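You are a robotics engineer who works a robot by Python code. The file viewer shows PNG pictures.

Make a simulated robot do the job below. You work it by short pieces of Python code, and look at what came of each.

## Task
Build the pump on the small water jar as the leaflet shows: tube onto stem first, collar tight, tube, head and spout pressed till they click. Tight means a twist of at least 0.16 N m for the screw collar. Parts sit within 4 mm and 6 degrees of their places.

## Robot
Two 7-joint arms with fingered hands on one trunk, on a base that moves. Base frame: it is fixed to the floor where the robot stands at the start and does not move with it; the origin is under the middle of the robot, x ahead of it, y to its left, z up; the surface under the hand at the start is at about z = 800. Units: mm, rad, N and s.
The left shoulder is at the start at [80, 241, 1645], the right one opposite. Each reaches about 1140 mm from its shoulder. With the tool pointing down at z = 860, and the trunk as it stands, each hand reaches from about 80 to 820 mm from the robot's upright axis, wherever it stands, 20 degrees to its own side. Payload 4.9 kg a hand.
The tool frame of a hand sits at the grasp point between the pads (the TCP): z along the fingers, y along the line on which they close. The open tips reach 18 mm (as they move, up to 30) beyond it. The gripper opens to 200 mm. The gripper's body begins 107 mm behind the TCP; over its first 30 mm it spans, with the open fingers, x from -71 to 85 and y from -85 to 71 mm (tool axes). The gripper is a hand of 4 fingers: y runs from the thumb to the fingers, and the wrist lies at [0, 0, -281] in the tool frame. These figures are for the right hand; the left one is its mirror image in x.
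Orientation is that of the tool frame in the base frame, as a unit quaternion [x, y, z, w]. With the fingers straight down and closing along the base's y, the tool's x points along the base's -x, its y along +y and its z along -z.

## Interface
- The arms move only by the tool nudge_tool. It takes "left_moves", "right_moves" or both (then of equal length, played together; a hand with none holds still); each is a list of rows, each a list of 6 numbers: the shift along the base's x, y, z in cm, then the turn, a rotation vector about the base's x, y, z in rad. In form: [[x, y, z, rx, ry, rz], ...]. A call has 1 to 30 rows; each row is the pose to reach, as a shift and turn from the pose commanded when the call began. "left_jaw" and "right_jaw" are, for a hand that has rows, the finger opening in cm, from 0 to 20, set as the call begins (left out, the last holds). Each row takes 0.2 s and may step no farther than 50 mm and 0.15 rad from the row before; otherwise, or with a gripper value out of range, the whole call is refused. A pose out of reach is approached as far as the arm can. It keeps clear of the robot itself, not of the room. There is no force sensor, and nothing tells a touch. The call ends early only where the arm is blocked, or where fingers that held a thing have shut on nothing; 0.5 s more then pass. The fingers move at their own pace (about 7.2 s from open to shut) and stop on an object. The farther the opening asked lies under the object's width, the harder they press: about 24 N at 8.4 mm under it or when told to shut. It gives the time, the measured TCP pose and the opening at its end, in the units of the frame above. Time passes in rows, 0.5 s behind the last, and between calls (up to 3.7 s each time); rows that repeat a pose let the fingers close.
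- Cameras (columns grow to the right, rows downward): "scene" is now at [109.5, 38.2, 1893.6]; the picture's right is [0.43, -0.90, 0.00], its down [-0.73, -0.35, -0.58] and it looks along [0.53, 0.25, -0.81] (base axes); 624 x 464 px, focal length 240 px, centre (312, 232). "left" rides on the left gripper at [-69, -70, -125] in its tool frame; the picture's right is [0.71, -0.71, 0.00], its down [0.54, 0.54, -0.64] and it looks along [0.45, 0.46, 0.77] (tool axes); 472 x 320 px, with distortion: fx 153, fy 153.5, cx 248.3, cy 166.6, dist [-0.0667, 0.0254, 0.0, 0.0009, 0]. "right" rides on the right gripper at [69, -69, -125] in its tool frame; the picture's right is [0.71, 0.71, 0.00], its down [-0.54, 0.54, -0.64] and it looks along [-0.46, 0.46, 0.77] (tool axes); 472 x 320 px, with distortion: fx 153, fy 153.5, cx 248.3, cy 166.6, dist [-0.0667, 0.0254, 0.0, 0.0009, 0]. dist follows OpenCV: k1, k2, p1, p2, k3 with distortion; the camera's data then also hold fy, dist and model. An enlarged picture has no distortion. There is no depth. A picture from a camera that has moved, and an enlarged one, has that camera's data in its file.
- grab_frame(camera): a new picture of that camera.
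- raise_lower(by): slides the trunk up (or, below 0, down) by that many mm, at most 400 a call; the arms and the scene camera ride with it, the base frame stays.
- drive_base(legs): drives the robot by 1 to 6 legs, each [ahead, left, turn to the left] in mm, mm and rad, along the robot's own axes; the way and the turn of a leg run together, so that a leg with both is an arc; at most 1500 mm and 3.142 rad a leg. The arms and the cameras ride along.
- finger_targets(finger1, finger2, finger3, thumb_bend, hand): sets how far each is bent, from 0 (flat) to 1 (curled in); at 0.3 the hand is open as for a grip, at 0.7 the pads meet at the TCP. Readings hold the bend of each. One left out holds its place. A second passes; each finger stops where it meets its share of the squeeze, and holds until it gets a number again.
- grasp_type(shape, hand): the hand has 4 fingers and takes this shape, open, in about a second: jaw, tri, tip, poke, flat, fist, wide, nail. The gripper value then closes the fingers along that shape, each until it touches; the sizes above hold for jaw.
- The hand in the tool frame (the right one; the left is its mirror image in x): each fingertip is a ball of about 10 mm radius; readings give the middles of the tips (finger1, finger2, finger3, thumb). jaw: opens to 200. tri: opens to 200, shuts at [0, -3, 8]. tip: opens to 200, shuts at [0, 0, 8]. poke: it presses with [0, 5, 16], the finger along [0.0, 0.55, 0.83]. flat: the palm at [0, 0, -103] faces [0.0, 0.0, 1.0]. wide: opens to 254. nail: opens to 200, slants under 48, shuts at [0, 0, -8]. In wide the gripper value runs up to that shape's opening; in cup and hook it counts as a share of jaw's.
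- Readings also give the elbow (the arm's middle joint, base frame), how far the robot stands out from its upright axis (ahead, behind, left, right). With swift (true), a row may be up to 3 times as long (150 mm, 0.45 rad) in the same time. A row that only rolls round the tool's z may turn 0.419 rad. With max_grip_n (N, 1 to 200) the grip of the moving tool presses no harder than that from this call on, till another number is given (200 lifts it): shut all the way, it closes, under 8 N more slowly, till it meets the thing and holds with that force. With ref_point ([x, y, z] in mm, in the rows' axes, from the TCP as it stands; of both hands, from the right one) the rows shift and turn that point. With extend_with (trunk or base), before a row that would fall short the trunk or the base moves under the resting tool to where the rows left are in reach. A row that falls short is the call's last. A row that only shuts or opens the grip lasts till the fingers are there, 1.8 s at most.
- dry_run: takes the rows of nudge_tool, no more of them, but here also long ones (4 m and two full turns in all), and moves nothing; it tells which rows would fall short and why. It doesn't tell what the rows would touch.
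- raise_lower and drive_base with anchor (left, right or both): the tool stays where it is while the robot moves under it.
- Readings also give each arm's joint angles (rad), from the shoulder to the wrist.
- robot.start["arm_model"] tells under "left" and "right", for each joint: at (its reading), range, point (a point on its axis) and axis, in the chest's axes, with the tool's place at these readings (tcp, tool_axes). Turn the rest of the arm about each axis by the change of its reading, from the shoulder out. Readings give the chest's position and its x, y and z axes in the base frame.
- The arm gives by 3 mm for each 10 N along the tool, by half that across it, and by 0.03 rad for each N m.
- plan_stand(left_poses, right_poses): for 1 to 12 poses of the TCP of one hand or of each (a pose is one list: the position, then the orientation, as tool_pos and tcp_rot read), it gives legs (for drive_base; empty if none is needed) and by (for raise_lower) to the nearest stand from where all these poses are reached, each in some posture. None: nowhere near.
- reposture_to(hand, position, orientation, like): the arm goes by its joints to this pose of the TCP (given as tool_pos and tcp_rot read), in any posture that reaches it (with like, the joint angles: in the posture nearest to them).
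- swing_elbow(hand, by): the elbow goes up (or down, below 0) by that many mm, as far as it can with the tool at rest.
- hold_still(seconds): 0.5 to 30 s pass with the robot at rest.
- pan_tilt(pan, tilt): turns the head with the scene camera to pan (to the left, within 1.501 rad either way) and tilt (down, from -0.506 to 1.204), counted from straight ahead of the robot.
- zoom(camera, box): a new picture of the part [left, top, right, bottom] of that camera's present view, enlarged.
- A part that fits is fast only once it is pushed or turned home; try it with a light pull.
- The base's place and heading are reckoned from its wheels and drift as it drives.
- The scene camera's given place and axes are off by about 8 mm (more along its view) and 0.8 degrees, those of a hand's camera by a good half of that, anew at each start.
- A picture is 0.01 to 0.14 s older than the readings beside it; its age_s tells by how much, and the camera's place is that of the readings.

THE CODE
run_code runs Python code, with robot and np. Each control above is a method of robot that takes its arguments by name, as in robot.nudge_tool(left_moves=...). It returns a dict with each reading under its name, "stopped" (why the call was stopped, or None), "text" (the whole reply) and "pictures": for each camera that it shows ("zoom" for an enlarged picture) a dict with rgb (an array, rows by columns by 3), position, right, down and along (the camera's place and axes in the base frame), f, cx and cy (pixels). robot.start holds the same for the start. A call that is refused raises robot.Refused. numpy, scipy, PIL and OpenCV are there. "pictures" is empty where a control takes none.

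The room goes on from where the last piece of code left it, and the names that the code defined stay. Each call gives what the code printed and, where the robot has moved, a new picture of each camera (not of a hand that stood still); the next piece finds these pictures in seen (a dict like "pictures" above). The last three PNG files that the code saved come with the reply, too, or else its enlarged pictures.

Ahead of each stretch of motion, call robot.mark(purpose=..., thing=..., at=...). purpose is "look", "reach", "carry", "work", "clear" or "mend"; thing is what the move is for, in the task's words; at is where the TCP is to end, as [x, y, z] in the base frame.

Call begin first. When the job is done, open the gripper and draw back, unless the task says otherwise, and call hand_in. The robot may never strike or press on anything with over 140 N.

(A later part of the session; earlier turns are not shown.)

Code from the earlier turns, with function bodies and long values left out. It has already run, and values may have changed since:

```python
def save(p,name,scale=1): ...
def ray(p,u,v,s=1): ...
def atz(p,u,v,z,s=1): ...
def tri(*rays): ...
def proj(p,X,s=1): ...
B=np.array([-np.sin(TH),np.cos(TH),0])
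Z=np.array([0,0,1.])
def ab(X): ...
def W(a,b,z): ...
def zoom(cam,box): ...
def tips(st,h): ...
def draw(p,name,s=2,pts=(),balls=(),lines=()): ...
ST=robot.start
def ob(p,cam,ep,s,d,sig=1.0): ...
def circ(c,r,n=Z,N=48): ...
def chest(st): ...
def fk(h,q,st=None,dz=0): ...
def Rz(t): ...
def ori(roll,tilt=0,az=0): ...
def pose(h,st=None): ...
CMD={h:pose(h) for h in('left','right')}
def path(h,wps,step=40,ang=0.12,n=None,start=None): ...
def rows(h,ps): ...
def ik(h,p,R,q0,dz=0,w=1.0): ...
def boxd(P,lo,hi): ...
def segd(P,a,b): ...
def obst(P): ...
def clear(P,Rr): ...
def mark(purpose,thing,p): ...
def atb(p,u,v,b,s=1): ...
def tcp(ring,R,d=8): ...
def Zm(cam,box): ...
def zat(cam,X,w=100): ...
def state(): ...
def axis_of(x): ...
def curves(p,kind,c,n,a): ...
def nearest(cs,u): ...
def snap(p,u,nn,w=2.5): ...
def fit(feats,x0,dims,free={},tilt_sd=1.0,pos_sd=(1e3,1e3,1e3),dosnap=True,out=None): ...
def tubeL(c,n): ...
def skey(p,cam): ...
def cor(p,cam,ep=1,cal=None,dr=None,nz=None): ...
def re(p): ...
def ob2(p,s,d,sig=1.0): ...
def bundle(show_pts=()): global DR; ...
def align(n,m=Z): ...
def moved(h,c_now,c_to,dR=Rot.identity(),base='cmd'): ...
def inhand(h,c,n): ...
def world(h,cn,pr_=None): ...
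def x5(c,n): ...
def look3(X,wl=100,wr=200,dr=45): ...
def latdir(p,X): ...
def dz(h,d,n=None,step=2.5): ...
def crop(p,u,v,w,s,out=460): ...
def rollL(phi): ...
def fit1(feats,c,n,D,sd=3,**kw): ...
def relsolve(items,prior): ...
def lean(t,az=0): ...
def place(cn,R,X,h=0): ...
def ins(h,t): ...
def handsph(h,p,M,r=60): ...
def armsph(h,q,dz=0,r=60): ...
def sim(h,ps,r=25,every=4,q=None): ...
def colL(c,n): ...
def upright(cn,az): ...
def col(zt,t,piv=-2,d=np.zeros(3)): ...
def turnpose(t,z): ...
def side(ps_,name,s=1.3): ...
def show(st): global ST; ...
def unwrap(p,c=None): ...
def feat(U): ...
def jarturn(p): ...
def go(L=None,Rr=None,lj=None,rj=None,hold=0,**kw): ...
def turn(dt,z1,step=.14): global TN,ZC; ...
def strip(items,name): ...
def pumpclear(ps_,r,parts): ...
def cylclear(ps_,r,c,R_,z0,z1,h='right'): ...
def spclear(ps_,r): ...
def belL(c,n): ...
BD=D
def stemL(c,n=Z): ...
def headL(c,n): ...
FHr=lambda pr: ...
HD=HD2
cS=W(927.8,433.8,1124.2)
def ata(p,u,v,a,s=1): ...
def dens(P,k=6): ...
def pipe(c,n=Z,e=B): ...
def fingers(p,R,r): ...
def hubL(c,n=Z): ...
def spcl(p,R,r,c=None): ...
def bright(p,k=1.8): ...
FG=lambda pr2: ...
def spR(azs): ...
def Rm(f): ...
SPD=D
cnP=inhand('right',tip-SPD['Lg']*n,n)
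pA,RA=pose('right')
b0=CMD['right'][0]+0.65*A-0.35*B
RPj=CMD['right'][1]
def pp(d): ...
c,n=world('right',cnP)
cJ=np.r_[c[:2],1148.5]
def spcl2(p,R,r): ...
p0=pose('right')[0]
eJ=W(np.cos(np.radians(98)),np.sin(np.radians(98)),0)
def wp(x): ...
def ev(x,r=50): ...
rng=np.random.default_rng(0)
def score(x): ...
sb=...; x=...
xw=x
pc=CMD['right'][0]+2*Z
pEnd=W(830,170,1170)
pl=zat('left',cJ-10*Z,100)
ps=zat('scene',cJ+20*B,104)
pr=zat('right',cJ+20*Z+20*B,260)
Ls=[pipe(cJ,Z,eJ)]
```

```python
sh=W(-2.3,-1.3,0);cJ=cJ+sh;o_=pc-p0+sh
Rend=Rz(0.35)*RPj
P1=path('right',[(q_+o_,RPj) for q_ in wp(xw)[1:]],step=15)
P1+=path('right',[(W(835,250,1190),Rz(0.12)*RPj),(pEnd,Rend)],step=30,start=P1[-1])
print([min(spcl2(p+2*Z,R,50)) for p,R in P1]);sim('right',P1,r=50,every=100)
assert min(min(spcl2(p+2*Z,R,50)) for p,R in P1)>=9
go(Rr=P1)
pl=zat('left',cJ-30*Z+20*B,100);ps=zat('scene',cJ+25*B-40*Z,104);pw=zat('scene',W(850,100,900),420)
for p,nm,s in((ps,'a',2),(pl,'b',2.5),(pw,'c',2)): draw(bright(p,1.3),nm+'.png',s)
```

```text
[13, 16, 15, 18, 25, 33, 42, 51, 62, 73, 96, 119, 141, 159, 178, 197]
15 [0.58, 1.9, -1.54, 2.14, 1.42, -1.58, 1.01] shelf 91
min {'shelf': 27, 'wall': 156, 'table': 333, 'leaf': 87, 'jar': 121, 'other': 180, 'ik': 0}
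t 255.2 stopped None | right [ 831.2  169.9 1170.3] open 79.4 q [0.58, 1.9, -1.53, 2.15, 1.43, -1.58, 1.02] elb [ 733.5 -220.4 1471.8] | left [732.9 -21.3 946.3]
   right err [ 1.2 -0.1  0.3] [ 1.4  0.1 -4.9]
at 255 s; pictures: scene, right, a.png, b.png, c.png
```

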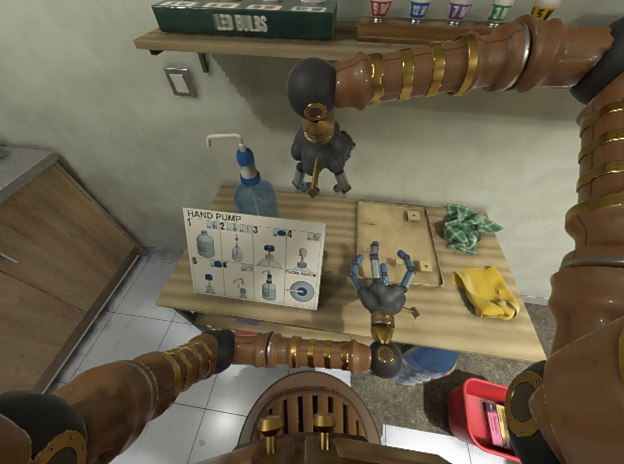

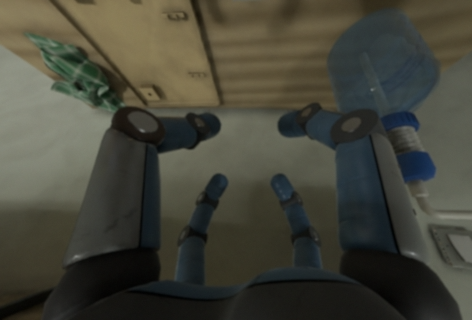

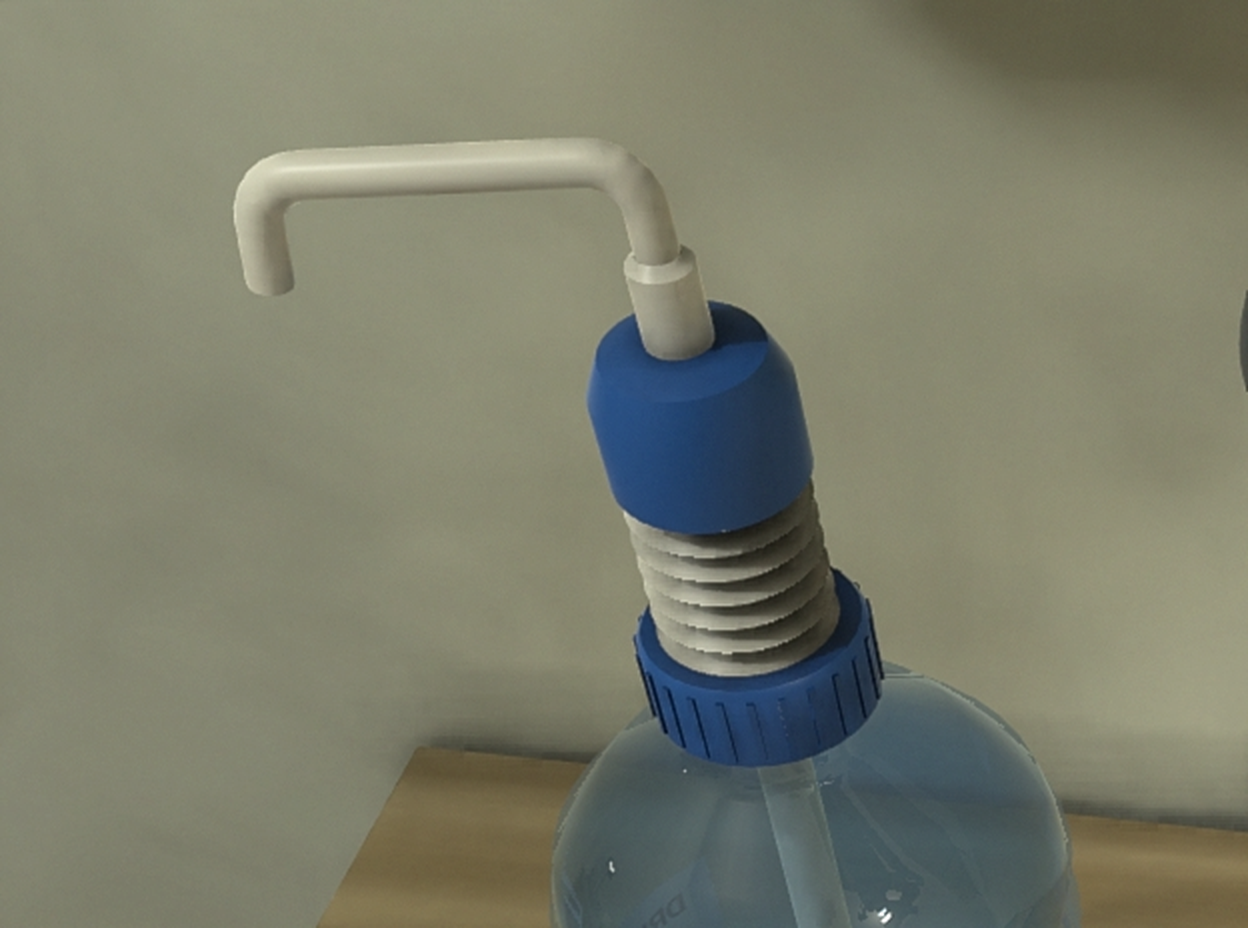

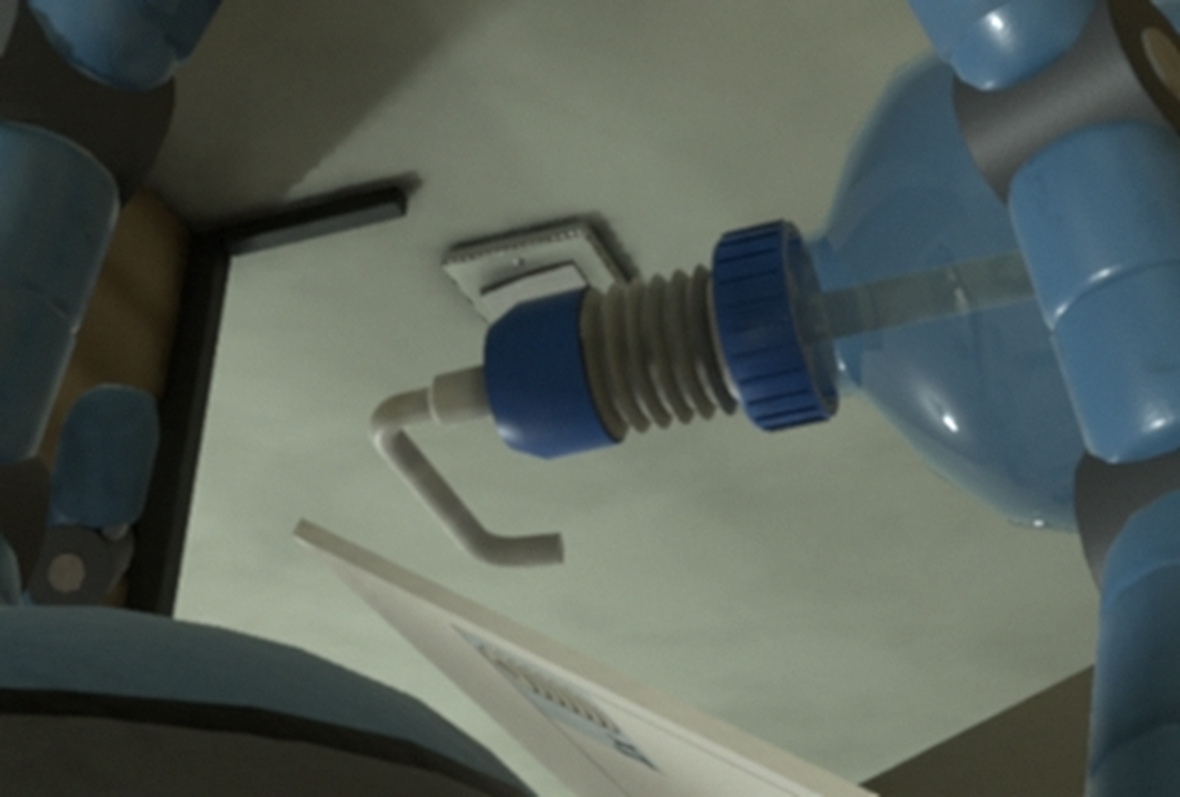

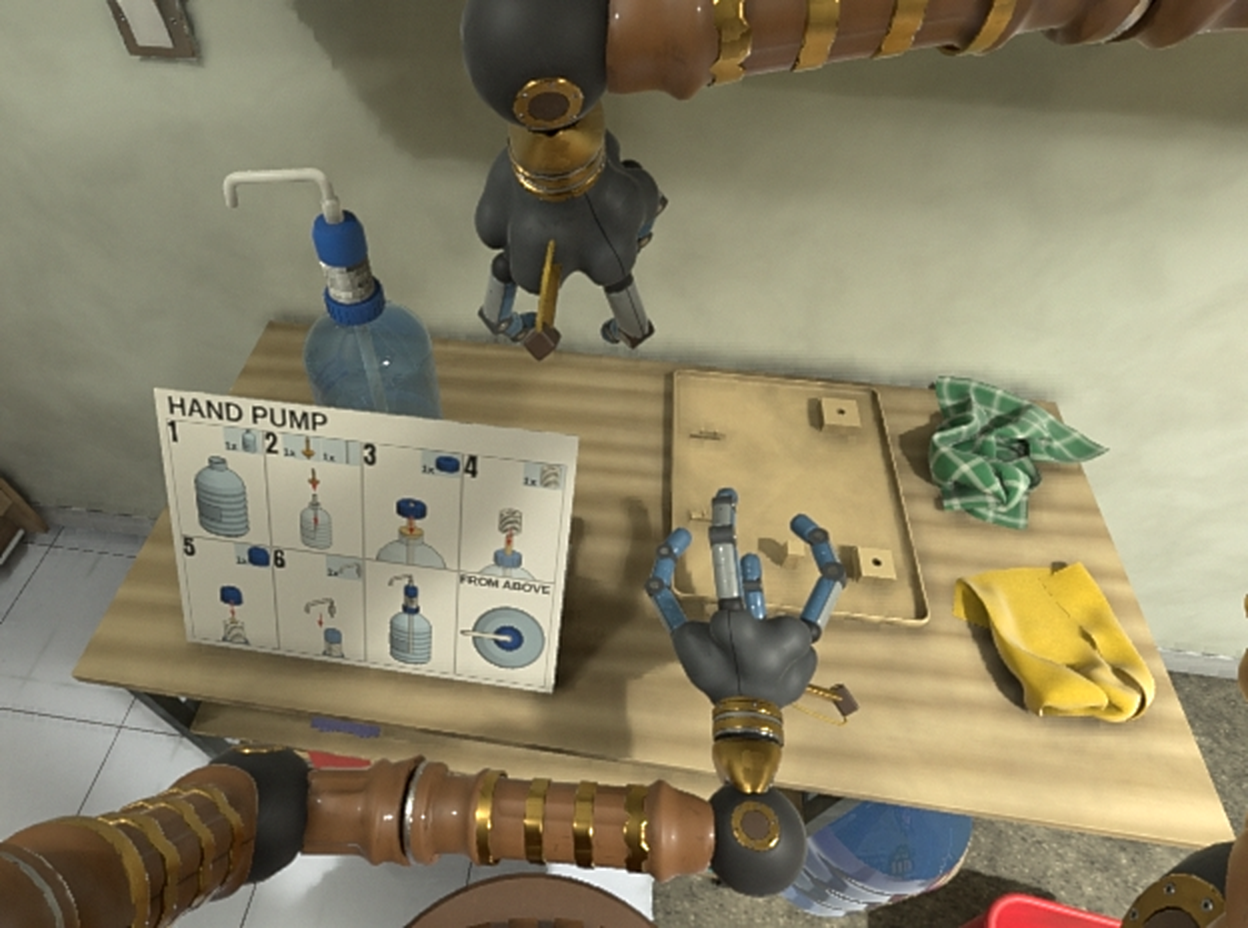

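```python
print('head');cT,nT,_=fit([(ps,2,'c',['ht','Rt'],[(725,303),(610,331),(680,402),(767,340)]),(ps,2,'s',['R','H','hs'],[(593,428),(607,480),(801,398),(811,450)]),(ps,2,'c',['H','R'],[(655,527),(705,535),(775,514)]),(pl,2.5,'s',['R','H','hs'],[(535,300),(570,292),(565,455),(605,446)]),(pl,2.5,'c',['ht','Rt'],[(484,360),(490,405),(502,440)])],x5(cJ,Z),HD,tilt_sd=.05)
print('spout');c,n,_=fit([(ps,2,'s',['Rh',0,'Hh'],[(630,292),(639,330),(700,280),(704,298)]),(ps,2,'c',[0,'Rh'],[(675,361),(700,354)]),(ps,2,'c',['Hh','Rh'],[(660,284)]),(ps,2,'s',['Rp','Hc',40],[(628,235),(672,222)]),(pl,2.5,'s',['Rh',0,'Hh'],[(448,372),(475,367),(455,421),(480,416)]),(pl,2.5,'s',['Rp','Hc',40],[(415,390),(422,422)])],x5(cJ,Z),SPD,tilt_sd=.05)
print('bellows');cb,nb,_=fit([(pl,2.5,'c',[-8.2,'R'],[(615,282),(639,432)]),(pl,2.5,'c',[-24.6,'R'],[(659,274),(685,424)]),(pl,2.5,'c',[-41,'R'],[(702,265),(730,415)]),(ps,2,'c',['H','R'],[(730,676),(680,663),(800,659),(838,612)]),(ps,2,'c',[-24.6,'R'],[(642,570),(715,606),(829,555)])],x5(cJ-40.5*Z,Z),BD,tilt_sd=.03)
print('collar');cc,nc,_=fit([(pl,2.5,'s',[32.3,-24,0],[(745,228),(775,221),(780,430),(815,423)]),(pl,2.5,'c',[0,30.7],[(712,280),(724,350),(745,408)]),(ps,2,'s',[32.3,-24,0],[(638,660),(648,695),(875,622),(882,660)]),(ps,2,'c',[0,30.7],[(740,690)])],x5(cJ-90*Z,Z),{},tilt_sd=.01)
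Nz,er=tri(ray(ps,270,284,2),ray(pl,559,548,2.5));v=ab(Nz-c);print('nozzle',v,er,np.degrees(np.arctan2(v[1],v[0])))
strip([(zat('scene',W(929,432,1000),104),np.r_[cc[:2],0])],'a.png')
pr=zat('right',W(930,432,960),170);draw(bright(pr,1.5),'b.png',2)
lf=zat('scene',W(640,300,880),110);draw(bright(lf,1.2),'c.png',2)
```

```text
head
c [930.38, 431.61, 1148.52] tilt deg [-0.7, -0.1] sd [0.49, 0.36, 0.34] [0.66, 0.67] rms px 1.25 {}
spout
c [926.5, 429.98, 1151.29] tilt deg [-1.19, -0.59] sd [0.65, 0.46, 0.48] [1.23, 0.92] rms px 0.40 {}
bellows
c [930.46, 431.64, 1107.97] tilt deg [0.57, 0.69] sd [0.35, 0.75, 0.32] [0.96, 1.13] rms px 1.18 {}
collar
c [930.66, 431.83, 1056.28] tilt deg [0.26, 0.04] sd [0.77, 0.65, 0.49] [0.62, 0.56] rms px 1.58 {}
nozzle [-11.5 100.8  12.5] [0.9, 0.9] 96.51959204871501
at 255 s; pictures: a.png, b.png, c.png
```

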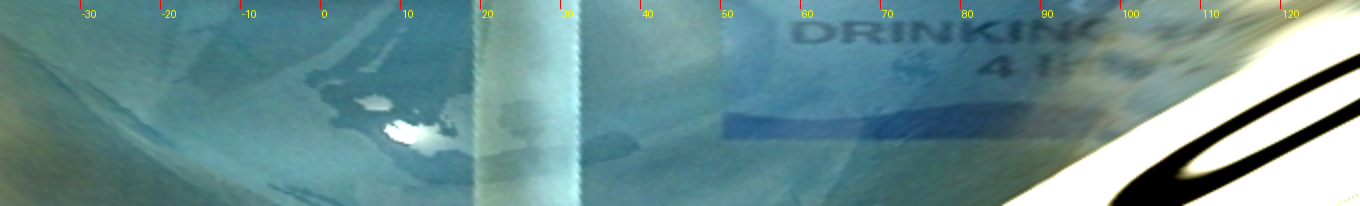

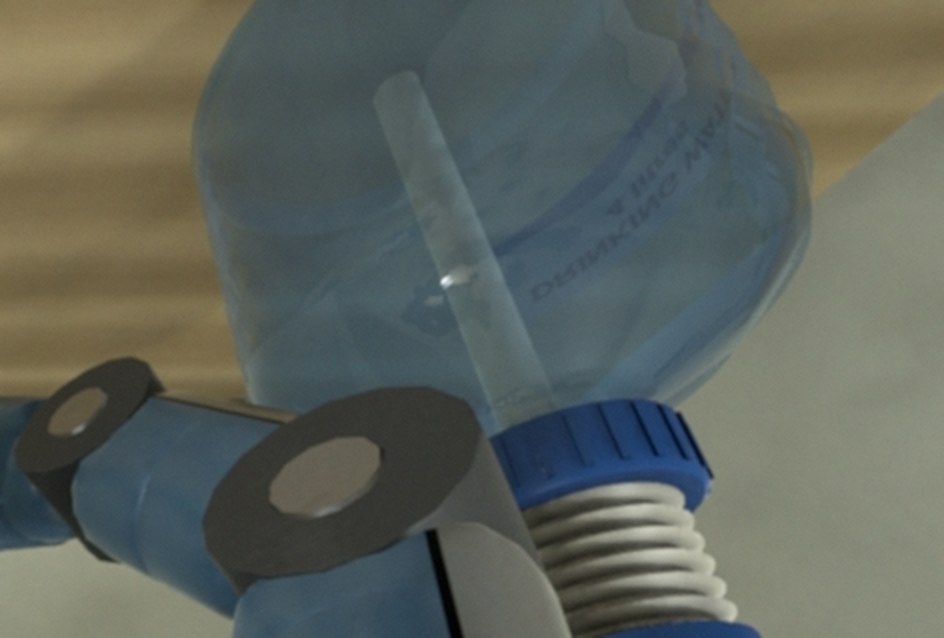

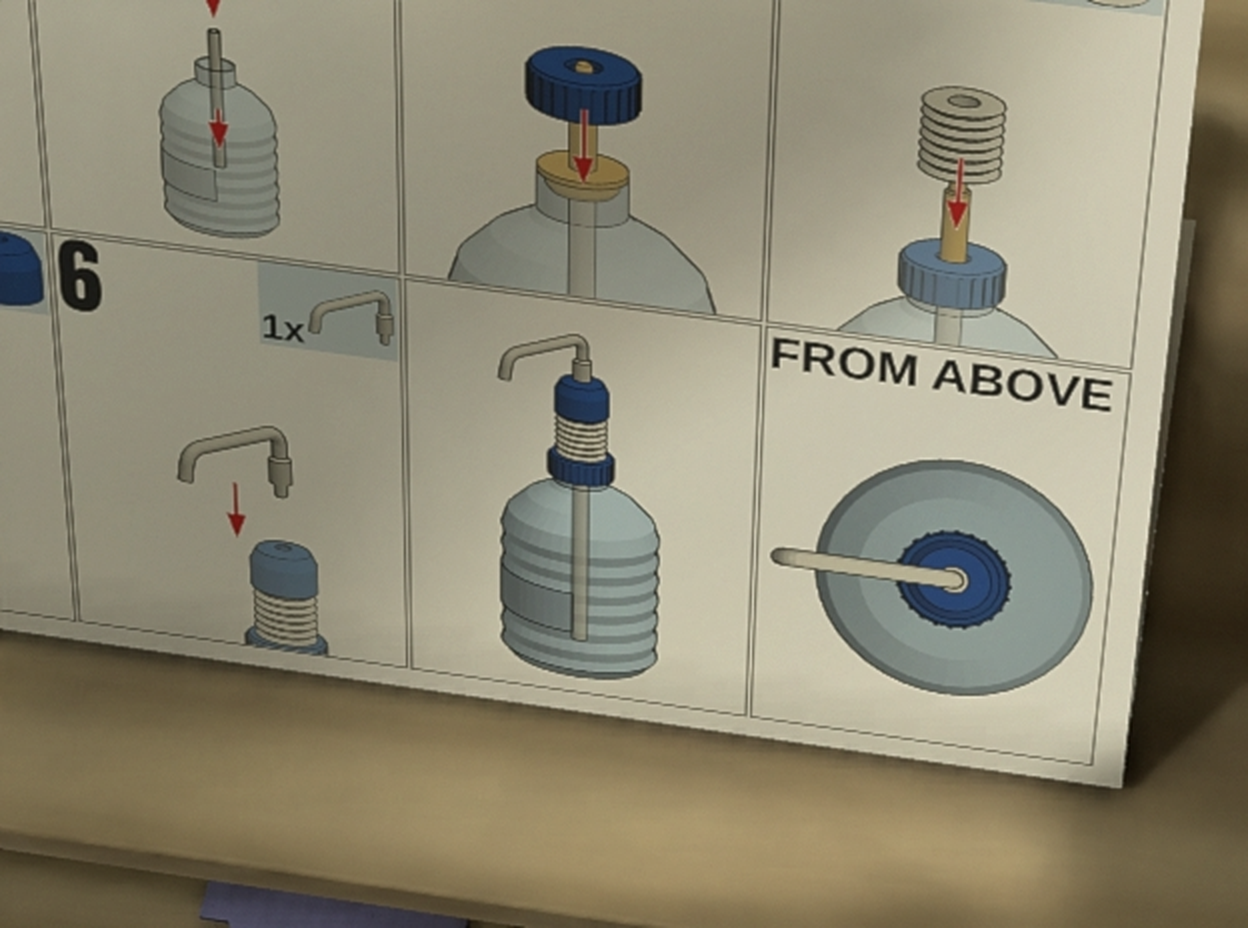

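```python
pl=zat('left',cJ+5*Z,79);ps=zat('scene',cJ,104);pr=zat('right',cJ,79)
for p,nm,s in((ps,'a',2),(pl,'b',2.5),(pr,'c',2.5)): draw(bright(p,1.4),nm+'.png',s,lines=headL(cT,Z)[1:]+[circ(cT,8.9),circ(cT+22*Z,8.9)])
```

```text
at 255 s; pictures: a.png, b.png, c.png
```

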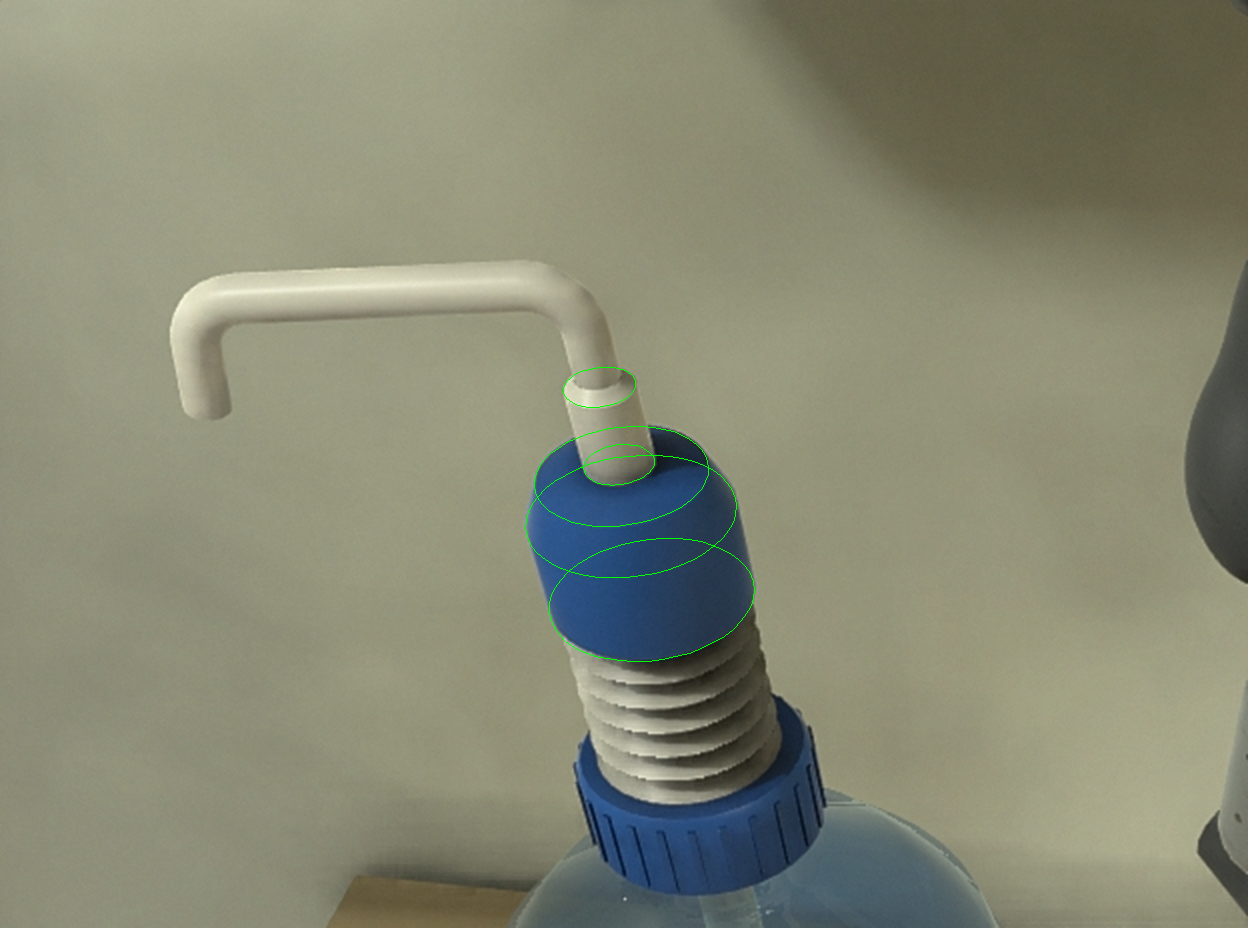

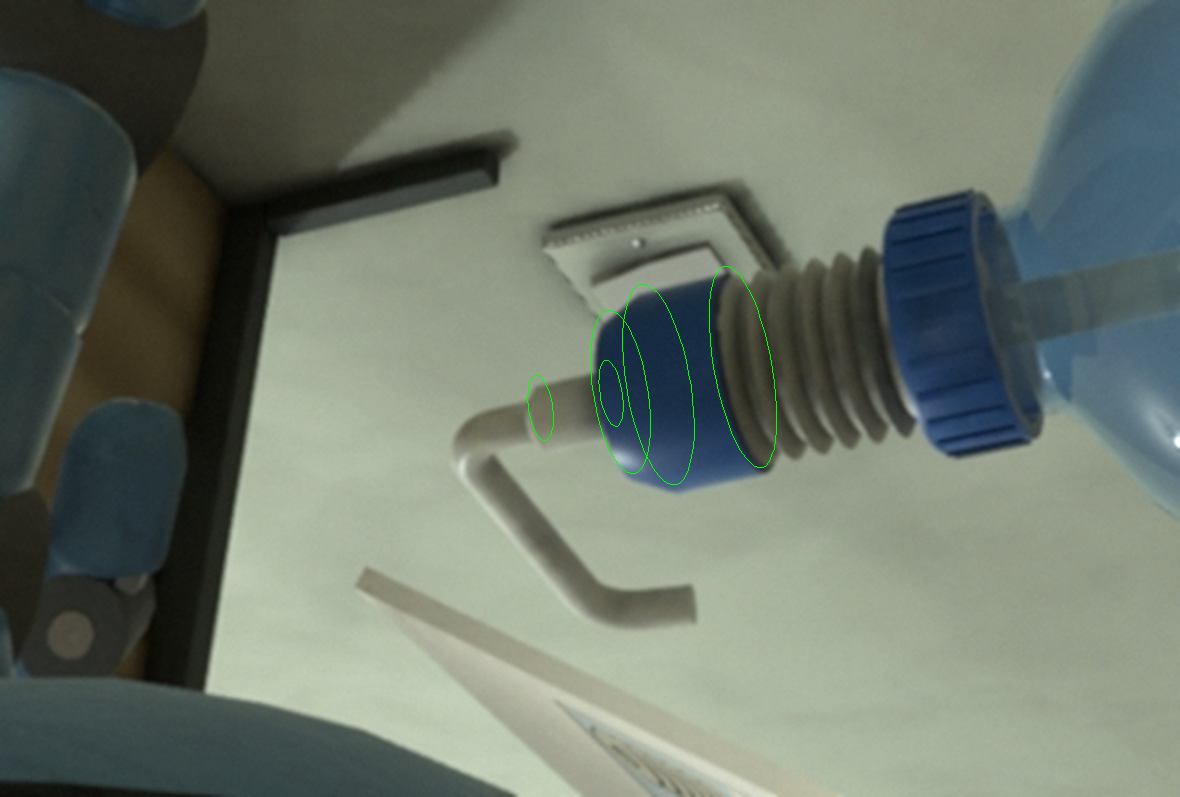

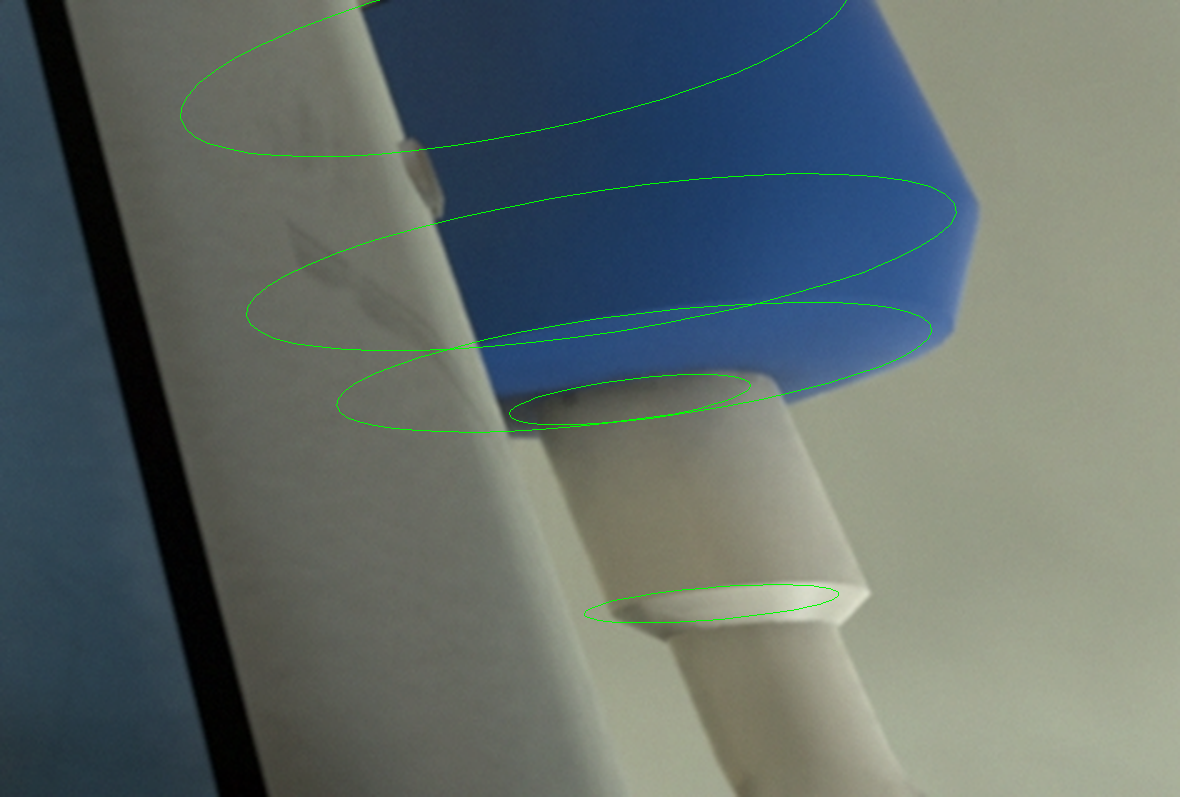

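Request:
hand_in()

```text
Handed in.
```

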